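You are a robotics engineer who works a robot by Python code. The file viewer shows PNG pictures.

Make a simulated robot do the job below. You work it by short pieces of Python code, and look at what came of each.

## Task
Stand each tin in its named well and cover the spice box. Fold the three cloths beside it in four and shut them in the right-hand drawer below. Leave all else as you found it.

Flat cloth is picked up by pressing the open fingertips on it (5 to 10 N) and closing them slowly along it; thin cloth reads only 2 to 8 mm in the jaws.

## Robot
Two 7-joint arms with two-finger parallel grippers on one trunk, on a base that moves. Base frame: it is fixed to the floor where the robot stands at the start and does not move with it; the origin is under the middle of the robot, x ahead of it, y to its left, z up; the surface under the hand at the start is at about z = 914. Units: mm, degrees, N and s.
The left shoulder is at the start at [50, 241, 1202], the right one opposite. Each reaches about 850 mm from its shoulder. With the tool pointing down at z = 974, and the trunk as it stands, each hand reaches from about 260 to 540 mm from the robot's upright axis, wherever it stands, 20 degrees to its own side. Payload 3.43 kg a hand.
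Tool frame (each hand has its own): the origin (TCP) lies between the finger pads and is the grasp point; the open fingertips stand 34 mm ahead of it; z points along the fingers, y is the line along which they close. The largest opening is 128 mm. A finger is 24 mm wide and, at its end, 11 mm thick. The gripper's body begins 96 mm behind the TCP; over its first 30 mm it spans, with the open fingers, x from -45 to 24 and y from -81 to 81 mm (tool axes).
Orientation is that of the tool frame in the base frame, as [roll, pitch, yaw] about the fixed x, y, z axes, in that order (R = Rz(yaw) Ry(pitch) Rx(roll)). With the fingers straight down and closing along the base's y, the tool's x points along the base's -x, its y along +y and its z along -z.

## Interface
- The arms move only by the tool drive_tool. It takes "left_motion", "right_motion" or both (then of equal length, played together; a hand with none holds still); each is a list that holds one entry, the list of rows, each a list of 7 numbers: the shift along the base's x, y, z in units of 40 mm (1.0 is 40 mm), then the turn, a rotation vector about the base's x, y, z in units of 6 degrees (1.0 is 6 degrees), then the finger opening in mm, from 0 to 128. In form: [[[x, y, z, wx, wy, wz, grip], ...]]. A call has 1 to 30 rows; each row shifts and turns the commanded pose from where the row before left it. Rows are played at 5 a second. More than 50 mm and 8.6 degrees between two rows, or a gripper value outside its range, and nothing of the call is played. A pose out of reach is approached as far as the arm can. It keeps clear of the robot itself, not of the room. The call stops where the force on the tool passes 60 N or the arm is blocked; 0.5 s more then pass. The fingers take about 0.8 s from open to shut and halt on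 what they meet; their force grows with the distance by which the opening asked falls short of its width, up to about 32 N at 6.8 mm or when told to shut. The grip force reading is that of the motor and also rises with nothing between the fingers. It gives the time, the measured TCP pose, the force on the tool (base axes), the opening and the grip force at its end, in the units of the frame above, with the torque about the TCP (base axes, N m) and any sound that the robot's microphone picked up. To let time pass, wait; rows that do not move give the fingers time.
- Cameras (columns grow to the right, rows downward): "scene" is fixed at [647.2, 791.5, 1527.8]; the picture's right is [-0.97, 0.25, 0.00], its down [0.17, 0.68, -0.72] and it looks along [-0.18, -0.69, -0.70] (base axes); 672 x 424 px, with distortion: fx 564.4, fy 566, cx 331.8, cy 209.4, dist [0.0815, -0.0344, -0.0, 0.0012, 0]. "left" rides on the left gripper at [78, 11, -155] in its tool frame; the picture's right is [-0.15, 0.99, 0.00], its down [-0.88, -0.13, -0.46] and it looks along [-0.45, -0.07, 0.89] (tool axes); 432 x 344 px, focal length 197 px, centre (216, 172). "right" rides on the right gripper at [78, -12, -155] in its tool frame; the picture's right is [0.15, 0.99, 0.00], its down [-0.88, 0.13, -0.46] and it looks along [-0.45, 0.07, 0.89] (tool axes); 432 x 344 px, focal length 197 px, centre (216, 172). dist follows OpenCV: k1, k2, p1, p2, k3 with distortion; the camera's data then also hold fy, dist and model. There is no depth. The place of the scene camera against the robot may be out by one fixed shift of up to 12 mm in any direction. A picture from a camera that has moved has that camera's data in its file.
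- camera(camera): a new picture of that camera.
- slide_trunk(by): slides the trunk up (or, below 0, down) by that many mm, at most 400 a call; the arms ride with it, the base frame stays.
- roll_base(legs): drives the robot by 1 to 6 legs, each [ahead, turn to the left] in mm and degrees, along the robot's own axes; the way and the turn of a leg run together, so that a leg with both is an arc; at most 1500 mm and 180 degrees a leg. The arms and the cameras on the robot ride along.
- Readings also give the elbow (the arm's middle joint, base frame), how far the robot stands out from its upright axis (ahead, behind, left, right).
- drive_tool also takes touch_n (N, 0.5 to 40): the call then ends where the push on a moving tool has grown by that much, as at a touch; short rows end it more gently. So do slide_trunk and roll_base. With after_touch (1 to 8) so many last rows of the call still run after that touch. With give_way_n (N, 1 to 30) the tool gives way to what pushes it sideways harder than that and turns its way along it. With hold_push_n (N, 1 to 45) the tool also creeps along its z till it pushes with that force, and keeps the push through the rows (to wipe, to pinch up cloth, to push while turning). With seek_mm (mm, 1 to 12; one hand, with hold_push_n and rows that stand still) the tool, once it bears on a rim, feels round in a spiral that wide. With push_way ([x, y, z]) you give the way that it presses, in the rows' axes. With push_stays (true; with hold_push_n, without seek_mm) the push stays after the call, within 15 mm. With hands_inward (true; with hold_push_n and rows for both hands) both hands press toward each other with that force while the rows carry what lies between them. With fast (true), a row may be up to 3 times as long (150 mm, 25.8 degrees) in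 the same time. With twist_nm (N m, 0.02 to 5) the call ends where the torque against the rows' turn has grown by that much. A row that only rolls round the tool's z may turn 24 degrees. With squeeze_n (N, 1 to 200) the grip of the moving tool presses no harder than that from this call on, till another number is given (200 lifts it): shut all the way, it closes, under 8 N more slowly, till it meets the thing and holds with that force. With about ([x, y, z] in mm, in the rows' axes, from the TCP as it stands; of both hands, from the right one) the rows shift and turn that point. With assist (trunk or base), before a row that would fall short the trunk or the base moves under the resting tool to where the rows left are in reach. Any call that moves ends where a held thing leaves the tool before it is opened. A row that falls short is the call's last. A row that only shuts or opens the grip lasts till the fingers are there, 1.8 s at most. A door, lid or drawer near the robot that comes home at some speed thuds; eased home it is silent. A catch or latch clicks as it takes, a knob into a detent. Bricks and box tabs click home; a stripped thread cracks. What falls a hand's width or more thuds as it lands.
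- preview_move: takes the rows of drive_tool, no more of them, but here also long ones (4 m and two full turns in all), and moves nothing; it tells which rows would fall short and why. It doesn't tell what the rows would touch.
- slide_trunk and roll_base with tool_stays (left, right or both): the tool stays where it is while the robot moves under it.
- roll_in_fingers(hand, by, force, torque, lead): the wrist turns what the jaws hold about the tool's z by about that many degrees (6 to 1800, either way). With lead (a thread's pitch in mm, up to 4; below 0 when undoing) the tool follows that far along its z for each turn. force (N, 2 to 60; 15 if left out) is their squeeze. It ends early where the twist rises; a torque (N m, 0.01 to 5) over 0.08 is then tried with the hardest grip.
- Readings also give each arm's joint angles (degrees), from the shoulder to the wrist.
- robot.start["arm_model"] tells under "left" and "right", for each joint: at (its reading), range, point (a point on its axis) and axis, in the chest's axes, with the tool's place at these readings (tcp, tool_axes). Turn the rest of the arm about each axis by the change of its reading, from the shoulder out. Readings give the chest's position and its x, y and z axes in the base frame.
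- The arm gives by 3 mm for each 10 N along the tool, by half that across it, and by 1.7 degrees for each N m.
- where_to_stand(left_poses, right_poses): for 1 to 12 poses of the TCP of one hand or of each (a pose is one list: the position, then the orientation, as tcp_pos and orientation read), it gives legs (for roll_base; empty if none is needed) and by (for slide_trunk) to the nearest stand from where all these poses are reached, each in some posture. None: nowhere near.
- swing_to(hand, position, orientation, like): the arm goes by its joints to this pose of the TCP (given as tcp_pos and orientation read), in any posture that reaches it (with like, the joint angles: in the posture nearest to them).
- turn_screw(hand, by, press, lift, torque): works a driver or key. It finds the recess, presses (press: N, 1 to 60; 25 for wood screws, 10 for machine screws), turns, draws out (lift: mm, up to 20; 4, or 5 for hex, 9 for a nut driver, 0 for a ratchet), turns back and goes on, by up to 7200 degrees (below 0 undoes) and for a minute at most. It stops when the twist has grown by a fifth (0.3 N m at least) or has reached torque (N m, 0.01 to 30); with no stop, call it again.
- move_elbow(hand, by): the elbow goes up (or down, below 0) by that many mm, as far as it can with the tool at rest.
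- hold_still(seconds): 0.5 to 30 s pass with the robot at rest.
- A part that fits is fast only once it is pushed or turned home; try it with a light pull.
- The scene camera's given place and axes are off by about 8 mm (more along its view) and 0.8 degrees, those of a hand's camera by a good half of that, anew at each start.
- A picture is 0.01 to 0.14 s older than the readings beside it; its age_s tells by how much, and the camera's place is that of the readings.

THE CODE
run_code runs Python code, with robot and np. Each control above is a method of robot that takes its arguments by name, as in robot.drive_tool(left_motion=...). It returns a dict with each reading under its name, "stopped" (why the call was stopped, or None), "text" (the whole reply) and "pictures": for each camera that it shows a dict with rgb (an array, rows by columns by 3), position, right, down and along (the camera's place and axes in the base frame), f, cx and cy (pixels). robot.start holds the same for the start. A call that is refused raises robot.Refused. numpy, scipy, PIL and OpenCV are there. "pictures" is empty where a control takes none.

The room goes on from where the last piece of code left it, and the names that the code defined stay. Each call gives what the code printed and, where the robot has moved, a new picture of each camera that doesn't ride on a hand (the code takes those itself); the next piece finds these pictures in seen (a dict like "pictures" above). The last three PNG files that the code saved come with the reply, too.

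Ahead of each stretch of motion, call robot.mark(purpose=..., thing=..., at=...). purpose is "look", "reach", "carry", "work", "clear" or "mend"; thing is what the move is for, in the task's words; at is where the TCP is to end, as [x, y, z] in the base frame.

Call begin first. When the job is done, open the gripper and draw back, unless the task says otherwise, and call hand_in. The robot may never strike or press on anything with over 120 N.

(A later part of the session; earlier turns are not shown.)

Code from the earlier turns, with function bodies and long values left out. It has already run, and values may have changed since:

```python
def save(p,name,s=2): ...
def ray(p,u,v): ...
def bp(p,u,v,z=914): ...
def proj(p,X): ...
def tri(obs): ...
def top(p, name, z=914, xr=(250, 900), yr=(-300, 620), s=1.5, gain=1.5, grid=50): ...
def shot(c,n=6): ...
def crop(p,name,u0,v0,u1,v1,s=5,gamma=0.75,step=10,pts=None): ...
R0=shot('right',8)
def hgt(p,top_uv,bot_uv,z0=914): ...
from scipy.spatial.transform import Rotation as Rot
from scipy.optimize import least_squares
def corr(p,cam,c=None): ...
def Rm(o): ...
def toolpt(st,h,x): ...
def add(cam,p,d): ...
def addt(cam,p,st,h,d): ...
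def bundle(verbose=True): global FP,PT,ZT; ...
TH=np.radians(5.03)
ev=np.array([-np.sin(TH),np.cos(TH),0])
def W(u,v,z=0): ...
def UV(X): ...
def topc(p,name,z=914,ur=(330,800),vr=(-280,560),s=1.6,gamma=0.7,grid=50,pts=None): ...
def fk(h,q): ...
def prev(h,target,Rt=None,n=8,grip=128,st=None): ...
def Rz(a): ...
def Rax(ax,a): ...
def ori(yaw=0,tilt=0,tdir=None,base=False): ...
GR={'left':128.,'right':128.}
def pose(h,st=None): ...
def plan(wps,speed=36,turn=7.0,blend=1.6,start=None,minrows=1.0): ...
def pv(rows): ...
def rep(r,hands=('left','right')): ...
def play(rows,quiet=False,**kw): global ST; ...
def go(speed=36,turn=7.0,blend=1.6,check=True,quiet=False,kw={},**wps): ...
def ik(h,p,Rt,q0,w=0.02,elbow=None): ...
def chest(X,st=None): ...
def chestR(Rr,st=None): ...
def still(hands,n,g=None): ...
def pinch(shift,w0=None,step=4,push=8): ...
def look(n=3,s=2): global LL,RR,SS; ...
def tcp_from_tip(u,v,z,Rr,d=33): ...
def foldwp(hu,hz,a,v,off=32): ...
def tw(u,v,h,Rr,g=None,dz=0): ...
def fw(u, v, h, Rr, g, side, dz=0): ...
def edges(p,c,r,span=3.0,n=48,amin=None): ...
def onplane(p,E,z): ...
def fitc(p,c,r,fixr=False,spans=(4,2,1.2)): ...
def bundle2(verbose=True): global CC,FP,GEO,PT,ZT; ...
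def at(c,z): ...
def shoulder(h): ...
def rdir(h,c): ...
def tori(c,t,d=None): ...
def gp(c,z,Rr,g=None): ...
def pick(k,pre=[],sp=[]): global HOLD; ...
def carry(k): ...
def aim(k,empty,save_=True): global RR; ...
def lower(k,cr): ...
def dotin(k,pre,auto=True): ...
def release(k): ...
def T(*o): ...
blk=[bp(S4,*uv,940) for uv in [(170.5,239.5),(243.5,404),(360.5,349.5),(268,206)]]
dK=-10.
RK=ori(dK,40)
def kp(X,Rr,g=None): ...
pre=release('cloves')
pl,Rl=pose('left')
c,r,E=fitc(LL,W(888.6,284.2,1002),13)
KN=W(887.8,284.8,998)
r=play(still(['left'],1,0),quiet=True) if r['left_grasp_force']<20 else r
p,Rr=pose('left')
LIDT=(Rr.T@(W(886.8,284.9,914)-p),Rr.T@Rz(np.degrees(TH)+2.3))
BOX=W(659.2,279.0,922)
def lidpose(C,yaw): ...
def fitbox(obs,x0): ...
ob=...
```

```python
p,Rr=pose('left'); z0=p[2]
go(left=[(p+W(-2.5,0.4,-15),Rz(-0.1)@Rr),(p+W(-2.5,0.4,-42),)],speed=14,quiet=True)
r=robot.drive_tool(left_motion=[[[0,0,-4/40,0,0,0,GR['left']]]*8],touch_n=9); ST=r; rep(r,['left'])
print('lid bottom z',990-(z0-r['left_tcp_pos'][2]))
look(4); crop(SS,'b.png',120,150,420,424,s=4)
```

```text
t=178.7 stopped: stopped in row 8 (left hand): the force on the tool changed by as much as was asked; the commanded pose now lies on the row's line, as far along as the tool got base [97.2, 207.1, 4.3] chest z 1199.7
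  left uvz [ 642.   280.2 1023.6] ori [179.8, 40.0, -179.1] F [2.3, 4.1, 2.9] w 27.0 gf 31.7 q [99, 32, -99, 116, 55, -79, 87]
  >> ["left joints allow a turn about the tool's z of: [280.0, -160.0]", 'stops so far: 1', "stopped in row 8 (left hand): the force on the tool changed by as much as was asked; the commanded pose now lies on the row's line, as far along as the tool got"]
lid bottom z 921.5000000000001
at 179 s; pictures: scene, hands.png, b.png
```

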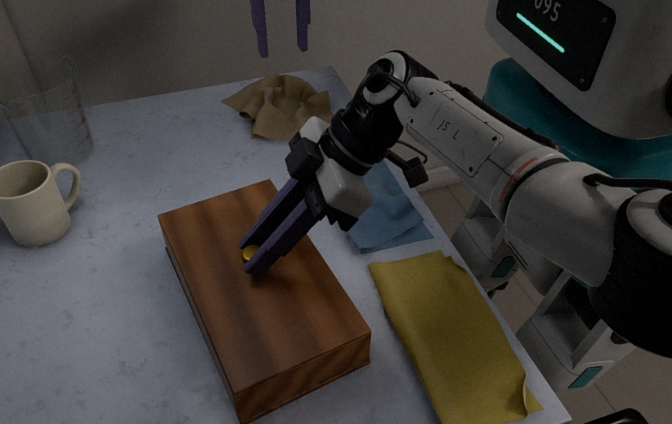

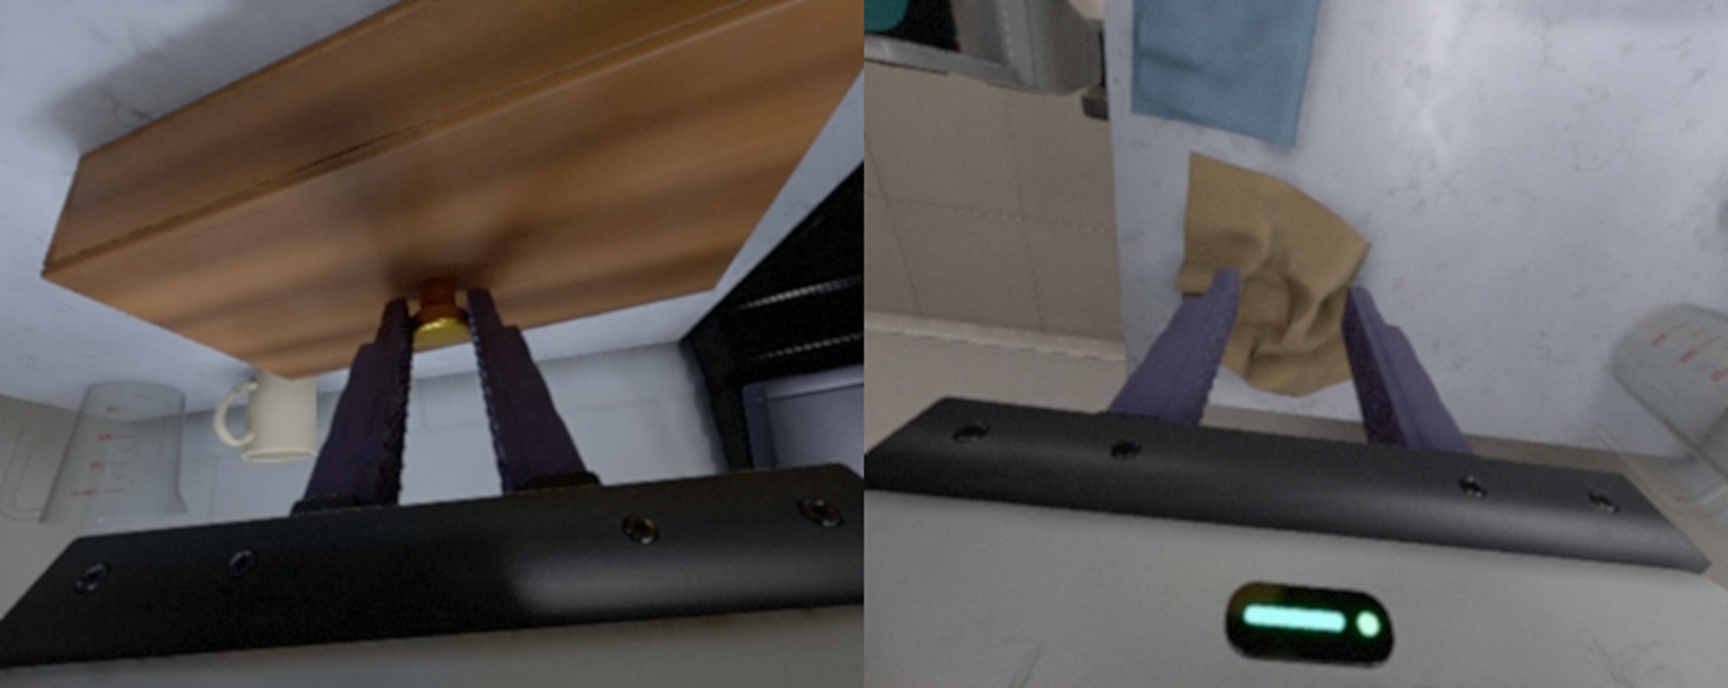

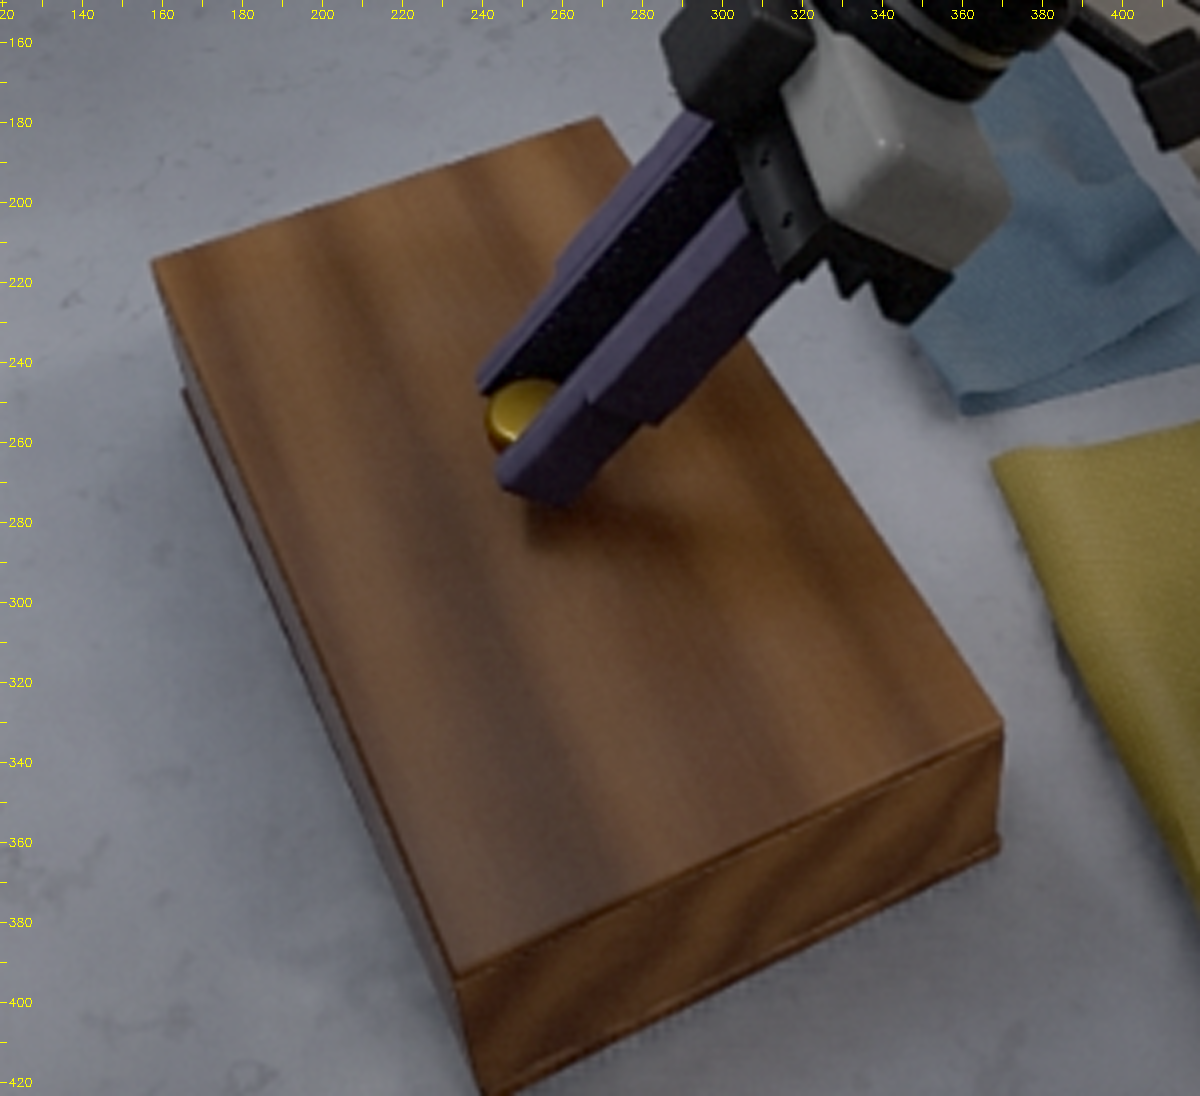

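```python
Rt=corr(shot('right',10),'right'); St=corr(shot('scene',10),'scene')
topc(Rt,'a.png',z=920,ur=(380,660),vr=(-280,20),s=4,grid=25,gamma=0.8)
crop(St,'b.png',215,65,355,145,s=10,gamma=0.7)
topc(corr(R0,'right'),'c.png',z=920,ur=(380,660),vr=(-280,20),s=4,grid=25,gamma=0.7)
```

```text
at 179 s; pictures: a.png, b.png, c.png
```

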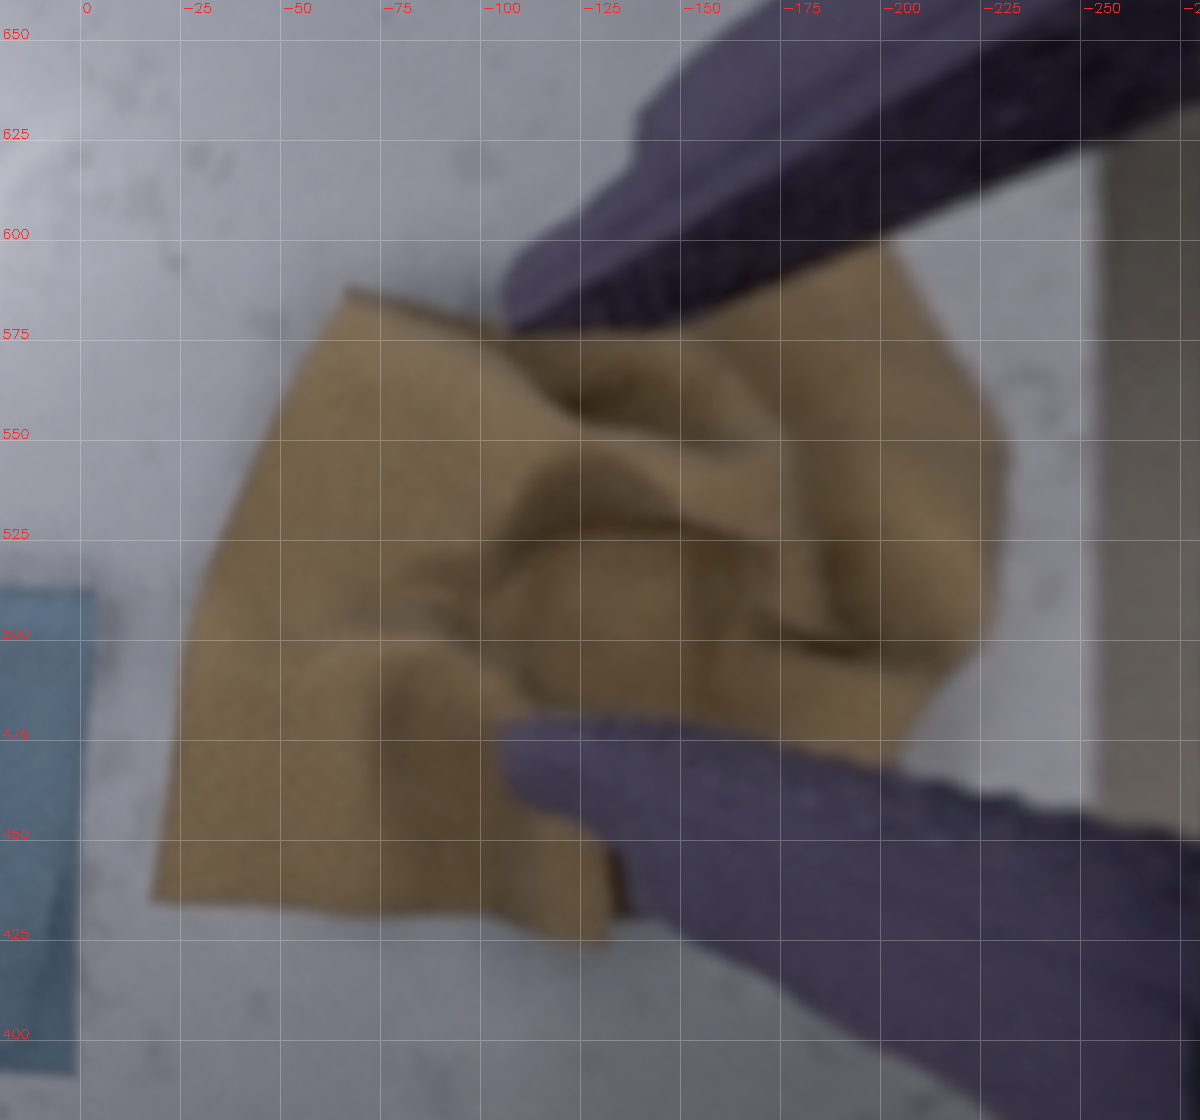

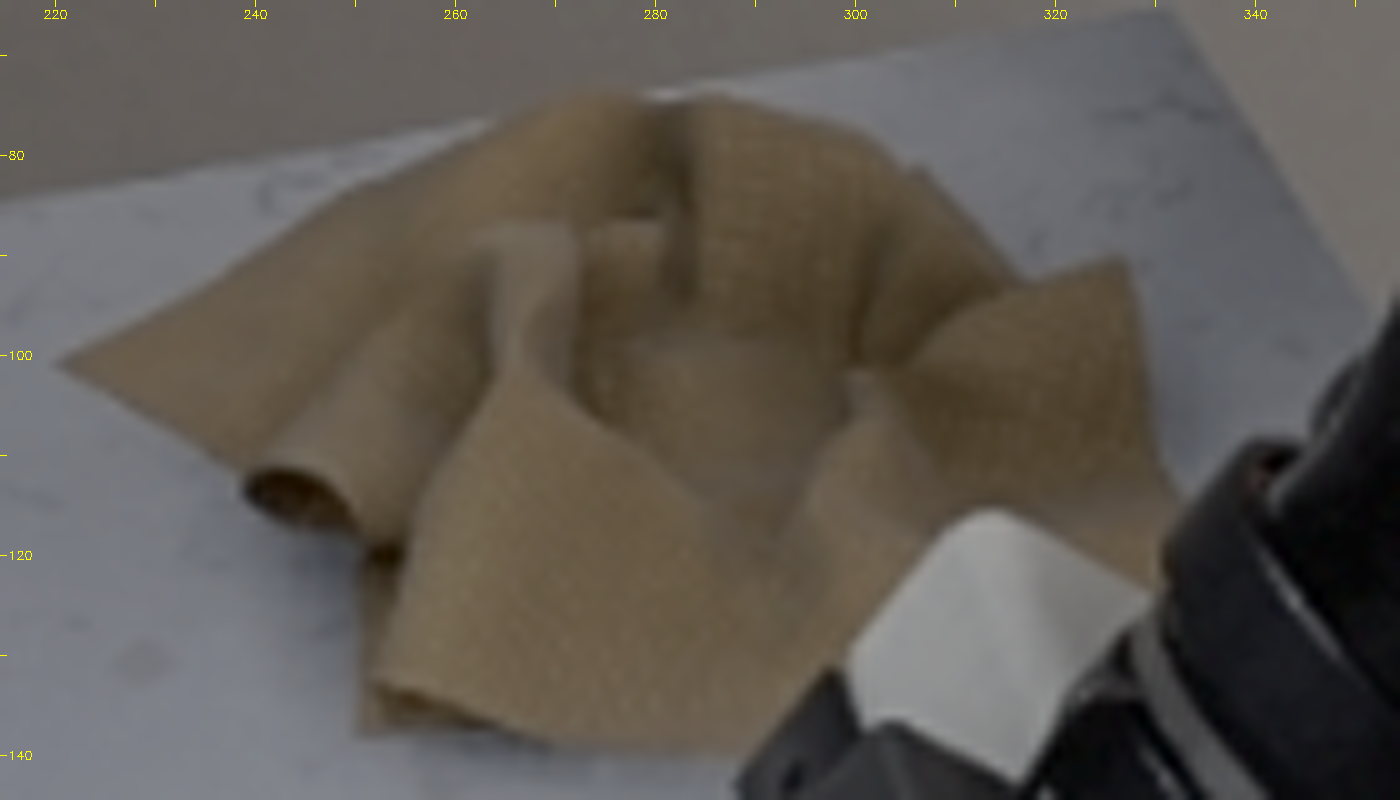

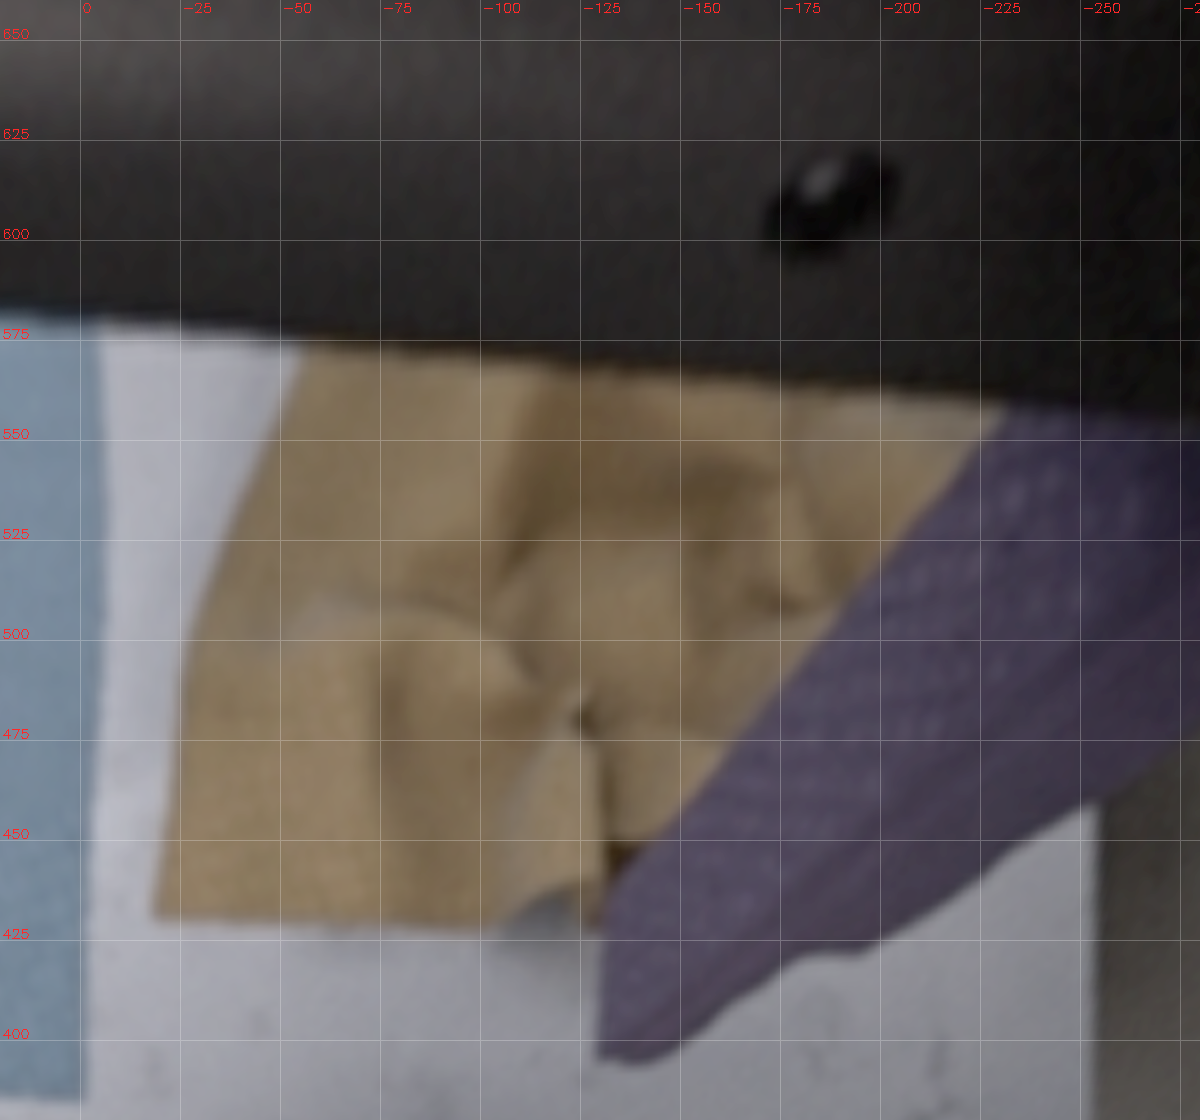

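```python
p,Rr=pose('left')
robot.mark(purpose='clear',thing='lid of the spice box',at=W(560,210,1090).tolist())
play(still(['left'],1,48),quiet=True)
go(left=[(p-Rr[:,2]*25+[0,0,25],None,48),(W(570,200,1085),ori(22,0),30)],speed=[22,34],quiet=True)
robot.mark(purpose='reach',thing='front corners of the tan cloth',at=W(447,-43,949).tolist())
ST=robot.roll_base(legs=[[-60,0],[-30,-24]]); rep(ST); print(UV(list(ST['robot x, y, heading'][:2])+[0]))
go(left=[(W(440,-10,1040),ori(0),30)],right=[(W(445,-215,1040),ori(-180),60)],speed=32,turn=8)
look(6)
topc(LL,'a.png',z=916,ur=(380,660),vr=(-280,20),s=4,grid=25,gamma=0.8); topc(RR,'b.png',z=916,ur=(380,660),vr=(-280,20),s=4,grid=25,gamma=0.8)
```

```text
t=184.7 stopped: None base [9.4, 208.6, -20.5] chest z 1199.8
  left uvz [ 440.    17.3 1085.2] ori [-180.0, -0.2, -177.7] F [2.1, -0.2, -0.9] w 30.0 gf 0.1 q [102, 11, -84, 83, 101, -100, 96]
  right uvz [ 281.8 -207.3 1100.4] ori [179.8, 0.1, 70.2] F [-0.9, -0.4, -0.1] w 52.5 gf 0.1 q [115, 57, -95, 110, -72, 100, -37]
  >> ['stops so far: 1']
[ 27.7 207.    0. ]
t=187.2 stopped: None base [9.4, 208.7, -20.6] chest z 1199.9
  left uvz [ 439.5  -10.  1039.7] ori [179.8, 0.0, -174.9] F [1.9, 1.4, -1.1] w 30.0 gf 0.0 q [98, 7, -86, 79, 97, -96, 98]
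  right uvz [ 444.9 -215.1 1039.8] ori [-180.0, 0.0, 5.0] F [-2.0, -0.1, 0.6] w 59.5 gf 0.0 q [105, 30, -102, 72, -76, 90, 15]
  >> ["left joints allow a turn about the tool's z of: [270.0, -70.0]", "right joints allow a turn about the tool's z of: [160.0, -180.0]", 'stops so far: 1']
at 187 s; pictures: scene, hands.png, a.png, b.png
```

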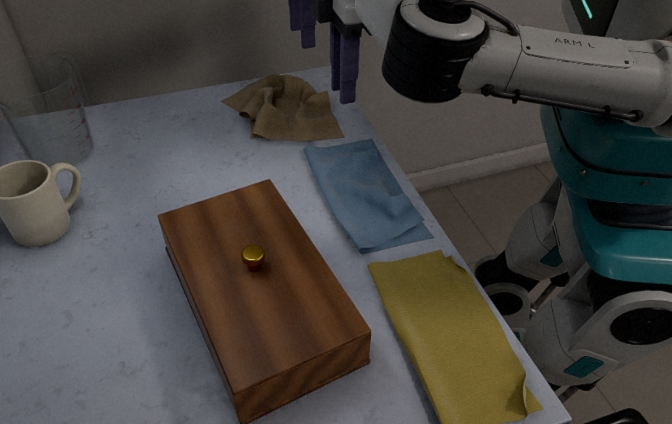

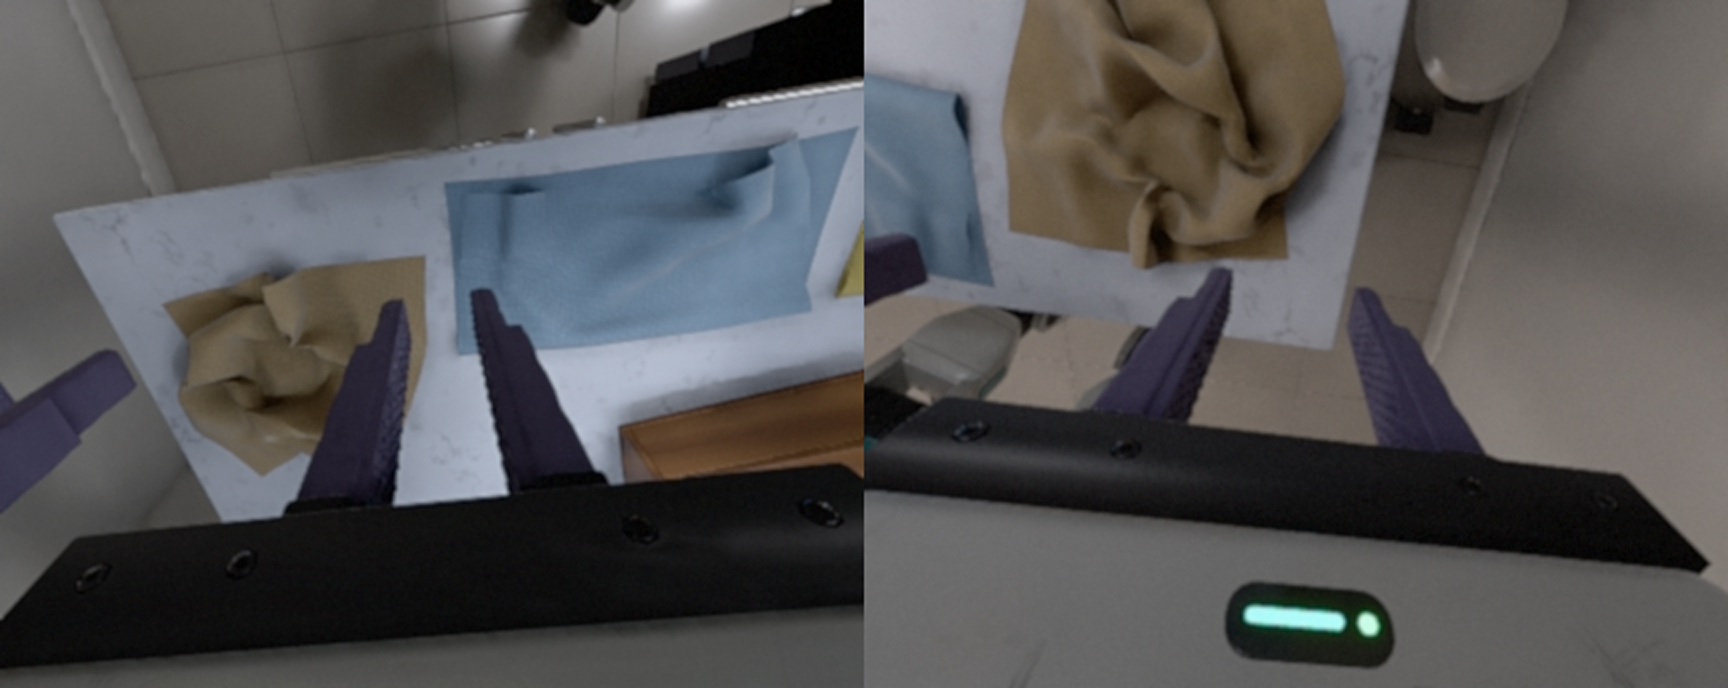

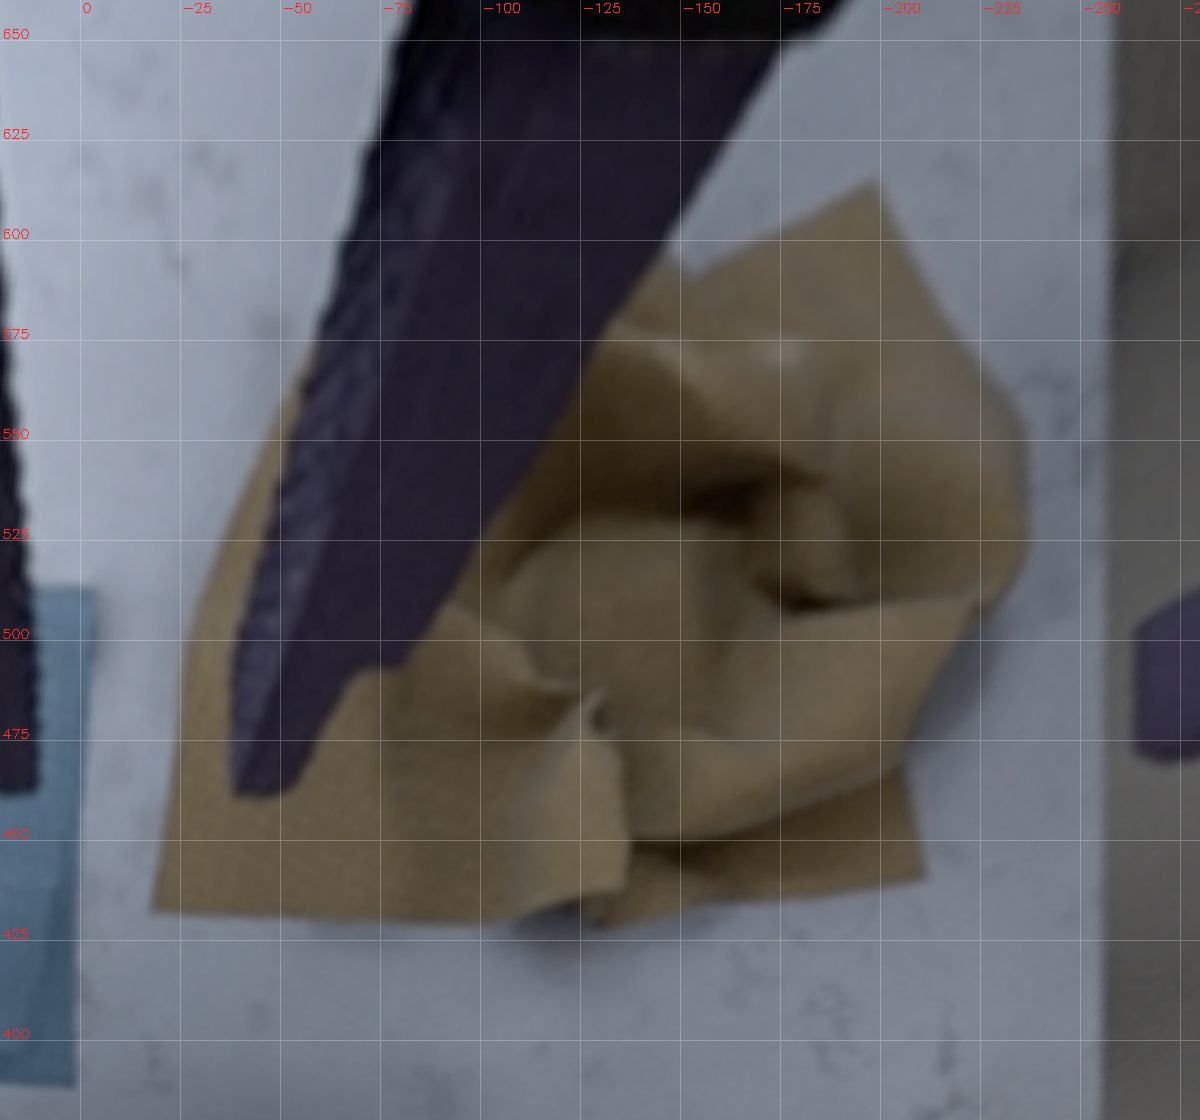

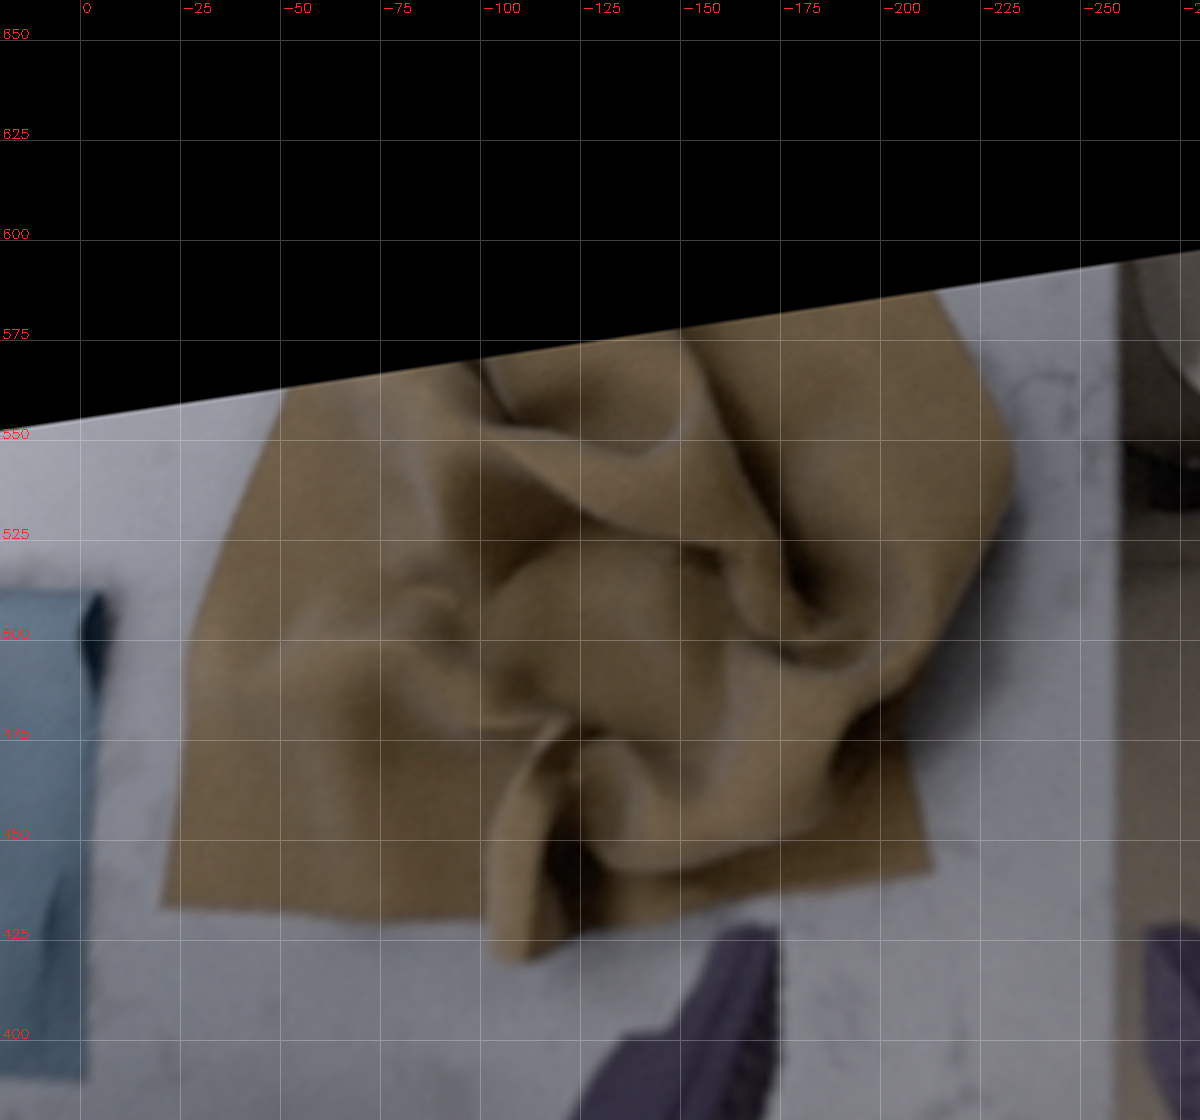

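```python
go(left=[(W(436,-44,1000),ori(0),31),(W(436,-44,956),)],right=[(W(437,-188,1000),ori(-173),31),(W(437,-188,956),)],speed=[24,18],quiet=True)
r=play(still(['left','right'],5),hold_push_n=9,quiet=True); rep(r)
robot.mark(purpose='work',thing='pinch up the tan cloth',at=W(437,-188,949).tolist())
r=pinch({'left':0*ev,'right':0*ev},push=9)
look()
```

```text
t=190.2 stopped: None base [9.4, 208.7, -20.6] chest z 1200.0
  left uvz [436.3 -44.2 949. ] ori [-179.7, 0.0, -174.9] F [2.7, 1.2, 8.7] w 30.0 gf 0.0 q [90, 1, -92, 72, 90, -87, 96]
  right uvz [ 436.9 -187.1  949.2] ori [179.9, -0.3, 11.7] F [-0.3, -2.0, 9.8] w 31.0 gf 0.0 q [97, 31, -104, 80, -82, 81, 15]
  >> ["left joints allow a turn about the tool's z of: [260.0, -70.0]", "right joints allow a turn about the tool's z of: [160.0, -180.0]", 'stops so far: 1']
t=200.2 stopped: None base [9.4, 208.7, -20.6] chest z 1199.7
  left uvz [435.8 -44.1 949. ] ori [-179.4, 0.1, -175.0] F [2.2, -0.8, 8.2] w 1.8 gf 0.1 q [89, 1, -92, 72, 90, -87, 96]
  right uvz [ 437.7 -186.8  949.1] ori [-179.9, -0.3, 12.2] F [0.7, 0.8, 9.2] w 2.0 gf 32.3 q [97, 31, -104, 80, -82, 81, 14]
  >> ["left joints allow a turn about the tool's z of: [260.0, -70.0]", "right joints allow a turn about the tool's z of: [160.0, -180.0]", 'stops so far: 1']
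at 200 s; pictures: scene, hands.png
```

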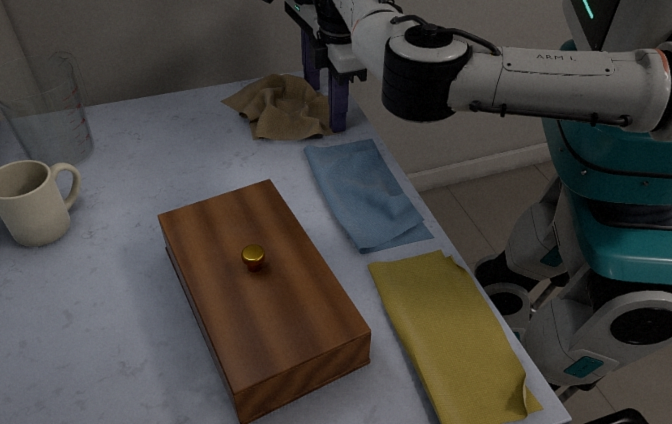

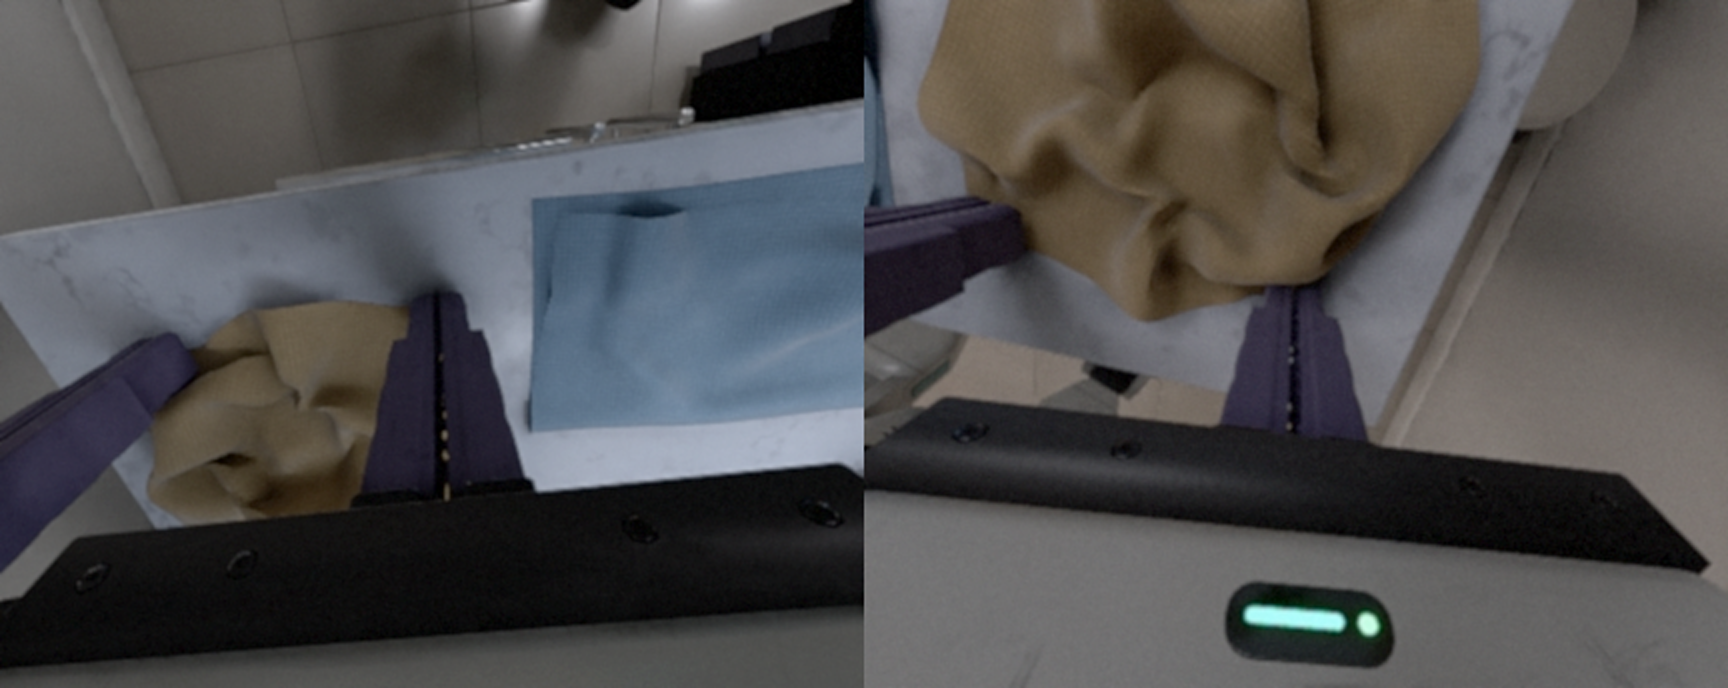

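```python
robot.mark(purpose='work',thing='lift and spread the tan cloth',at=W(470,-45,1200).tolist())
go(left=[(W(436,-40,995),ori(0),0)],right=[(W(436,-200,995),ori(-178),0)],speed=14)
look(); crop(SS,'a.png',200,20,400,170,s=6)
```

```text
t=202.4 stopped: None base [9.4, 208.7, -20.6] chest z 1199.7
  left uvz [437.  -40.2 991.5] ori [179.4, 0.0, -175.0] F [2.7, 1.7, -0.5] w 0.0 gf 24.9 q [93, 1, -89, 72, 93, -92, 96]
  right uvz [ 435.6 -200.5  988.6] ori [-179.9, 0.3, 7.1] F [-0.4, 0.7, -1.1] w 1.8 gf 31.9 q [101, 32, -102, 78, -80, 86, 17]
  >> ["left joints allow a turn about the tool's z of: [260.0, -80.0]", "right joints allow a turn about the tool's z of: [160.0, -190.0]", 'stops so far: 1']
at 202 s; pictures: scene, hands.png, a.png
```

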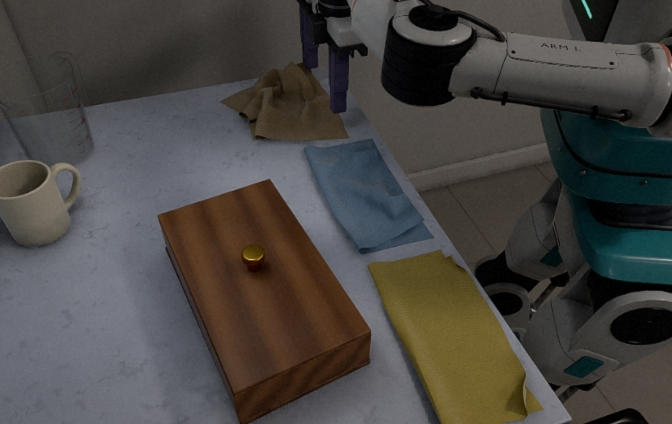

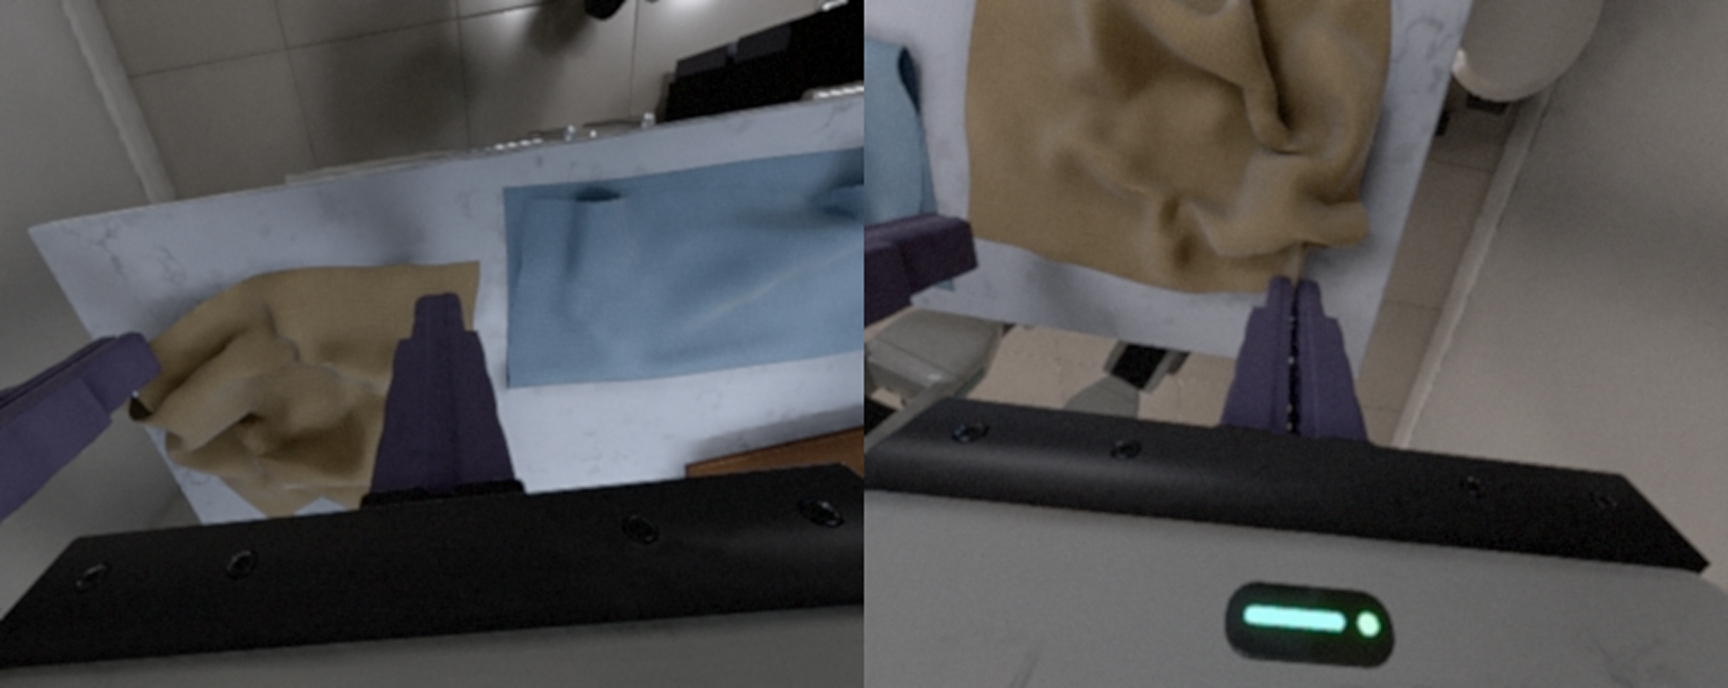

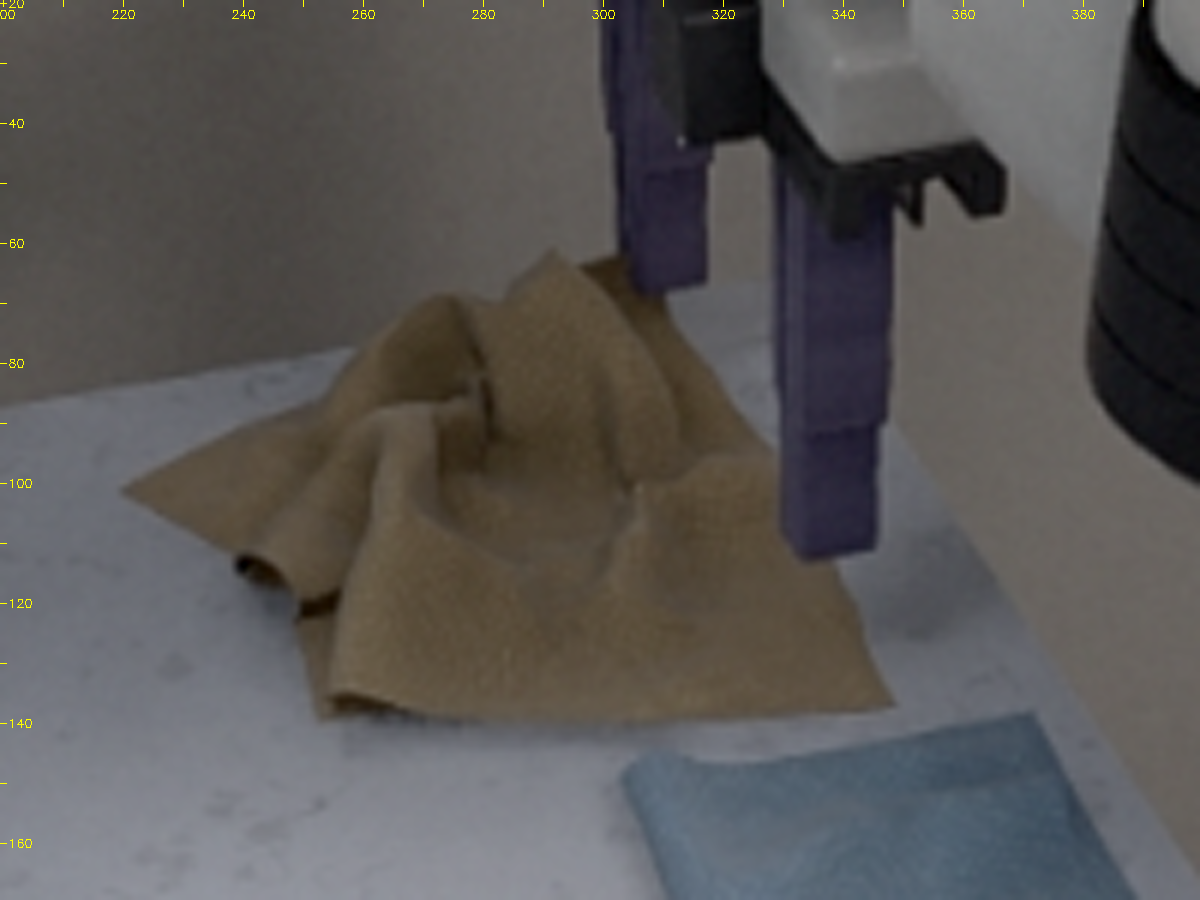

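```python
def pinch(shift,push=9,step=4.5):
    rows={}
    for h,s in shift.items():
        g0=GR[h]; gs=list(np.linspace(g0,12,max(2,int((g0-12)/step)+1))[1:])+[0,0,0,0]; n=len(gs)-1; rr=[]
        for i,g in enumerate(gs):
            d=np.array(s,float)/n/40 if i>=1 else np.array(s,float)/n/400
            rr.append([float(x) for x in d]+[0,0,0,float(g)])
        rows[h]=rr
    N=max(len(v) for v in rows.values())
    for h in rows: rows[h]+= [[0,0,0,0,0,0,0]]*(N-len(rows[h]))
    return play(rows,hold_push_n=push)
c=UV(bp(LL,239.5,130,915)); print(c)
robot.mark(purpose='mend',thing='pinch the left front corner of the tan cloth again',at=W(c[0]+7,c[1]-27,949).tolist())
go(left=[(W(c[0]+7,c[1]-27,980),ori(0),32),(W(c[0]+7,c[1]-27,955),)],speed=[10,14],quiet=True)
r=play(still(['left'],4),hold_push_n=9)
r=pinch({'left':-10*ev})
look()
```

```text
[424.8 -14.1 915. ]
t=204.8 stopped: None base [9.4, 208.7, -20.6] chest z 1199.8
  left uvz [431.9 -41.  948.9] ori [-179.9, 0.0, -174.9] F [3.3, 0.7, 9.8] w 31.5 gf 0.1 q [89, 2, -91, 73, 89, -88, 97]
  >> ["left joints allow a turn about the tool's z of: [270.0, -70.0]", 'stops so far: 1']
t=207.3 stopped: None base [9.4, 208.7, -20.6] chest z 1199.7
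  left uvz [431.8 -50.2 948.9] ori [-179.9, -0.1, -174.8] F [2.2, 4.7, 11.5] w 2.2 gf 6.0 q [89, 0, -91, 70, 89, -89, 96]
  >> ["left joints allow a turn about the tool's z of: [260.0, -70.0]", 'stops so far: 1']
at 207 s; pictures: scene, hands.png
```

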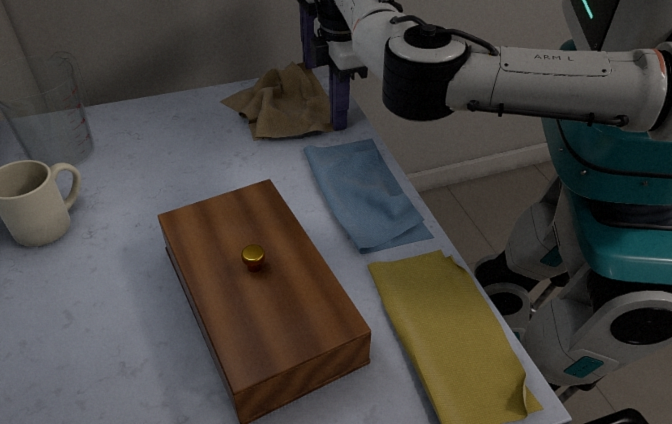

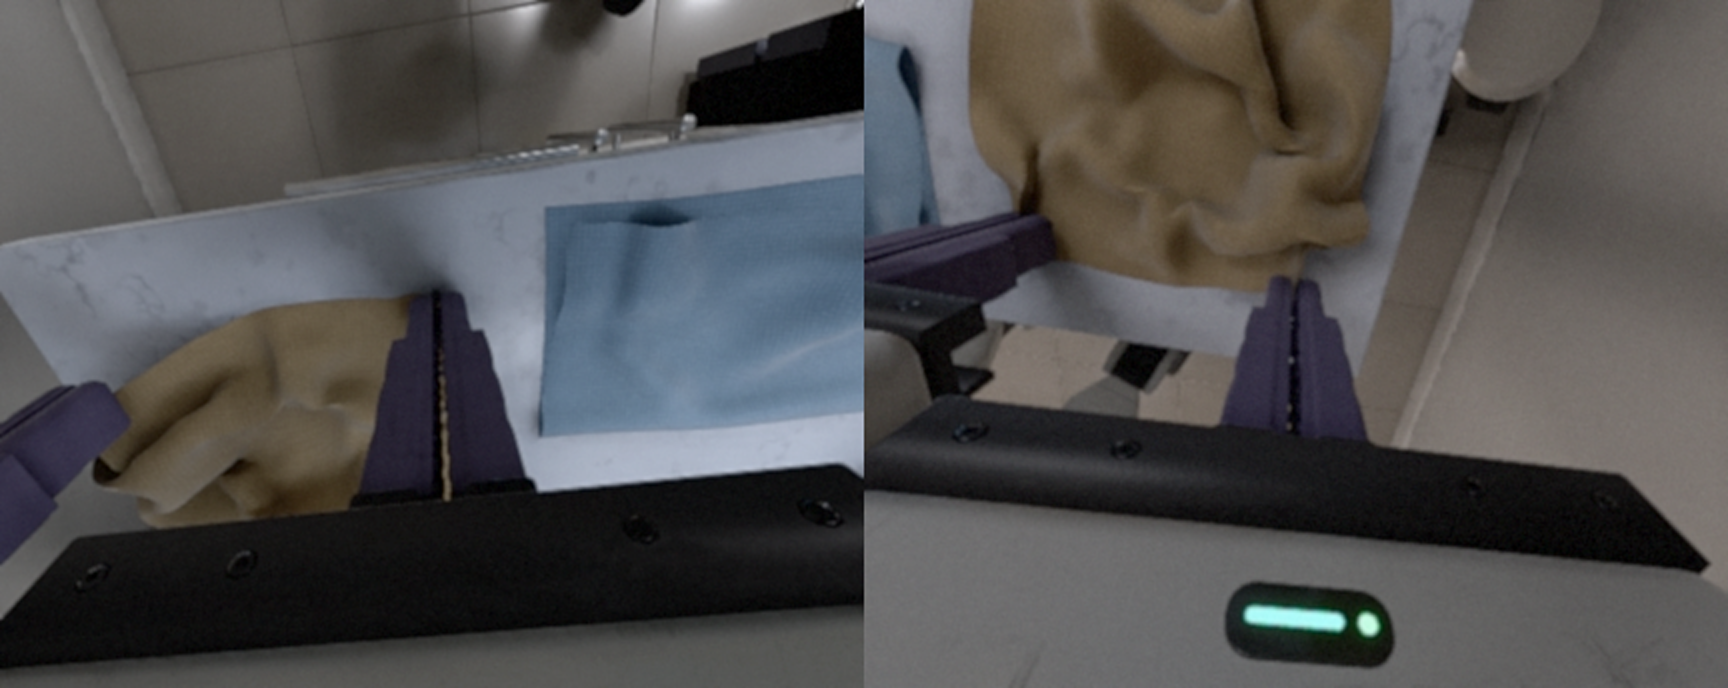

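```python
robot.mark(purpose='work',thing='lift and spread the tan cloth',at=W(450,-52,1205).tolist())
go(left=[(W(436,-50,1000),ori(0),0),(W(470,-52,1120),),(W(455,-52,1210),)],right=[(W(436,-204,1000),ori(-180),0),(W(470,-210,1120),),(W(455,-211,1210),)],speed=[16,26,22])
look(); crop(SS,'a.png',180,0,420,170,s=5)
```

```text
t=210.6 stopped: None base [9.4, 208.7, -20.6] chest z 1200.0
  left uvz [ 454.6  -52.6 1205.8] ori [-179.9, -0.1, -175.3] F [2.9, -0.2, -2.4] w 2.2 gf 6.1 q [115, -10, -82, 40, 105, -111, 80]
  right uvz [ 455.1 -211.7 1209.8] ori [-179.9, 0.2, 5.1] F [0.8, 1.0, -0.9] w 1.8 gf 32.2 q [118, 18, -95, 47, -73, 110, 5]
  >> ["left joints allow a turn about the tool's z of: [250.0, -90.0]", "right joints allow a turn about the tool's z of: [170.0, -180.0]", 'stops so far: 1']
at 211 s; pictures: scene, hands.png, a.png
```

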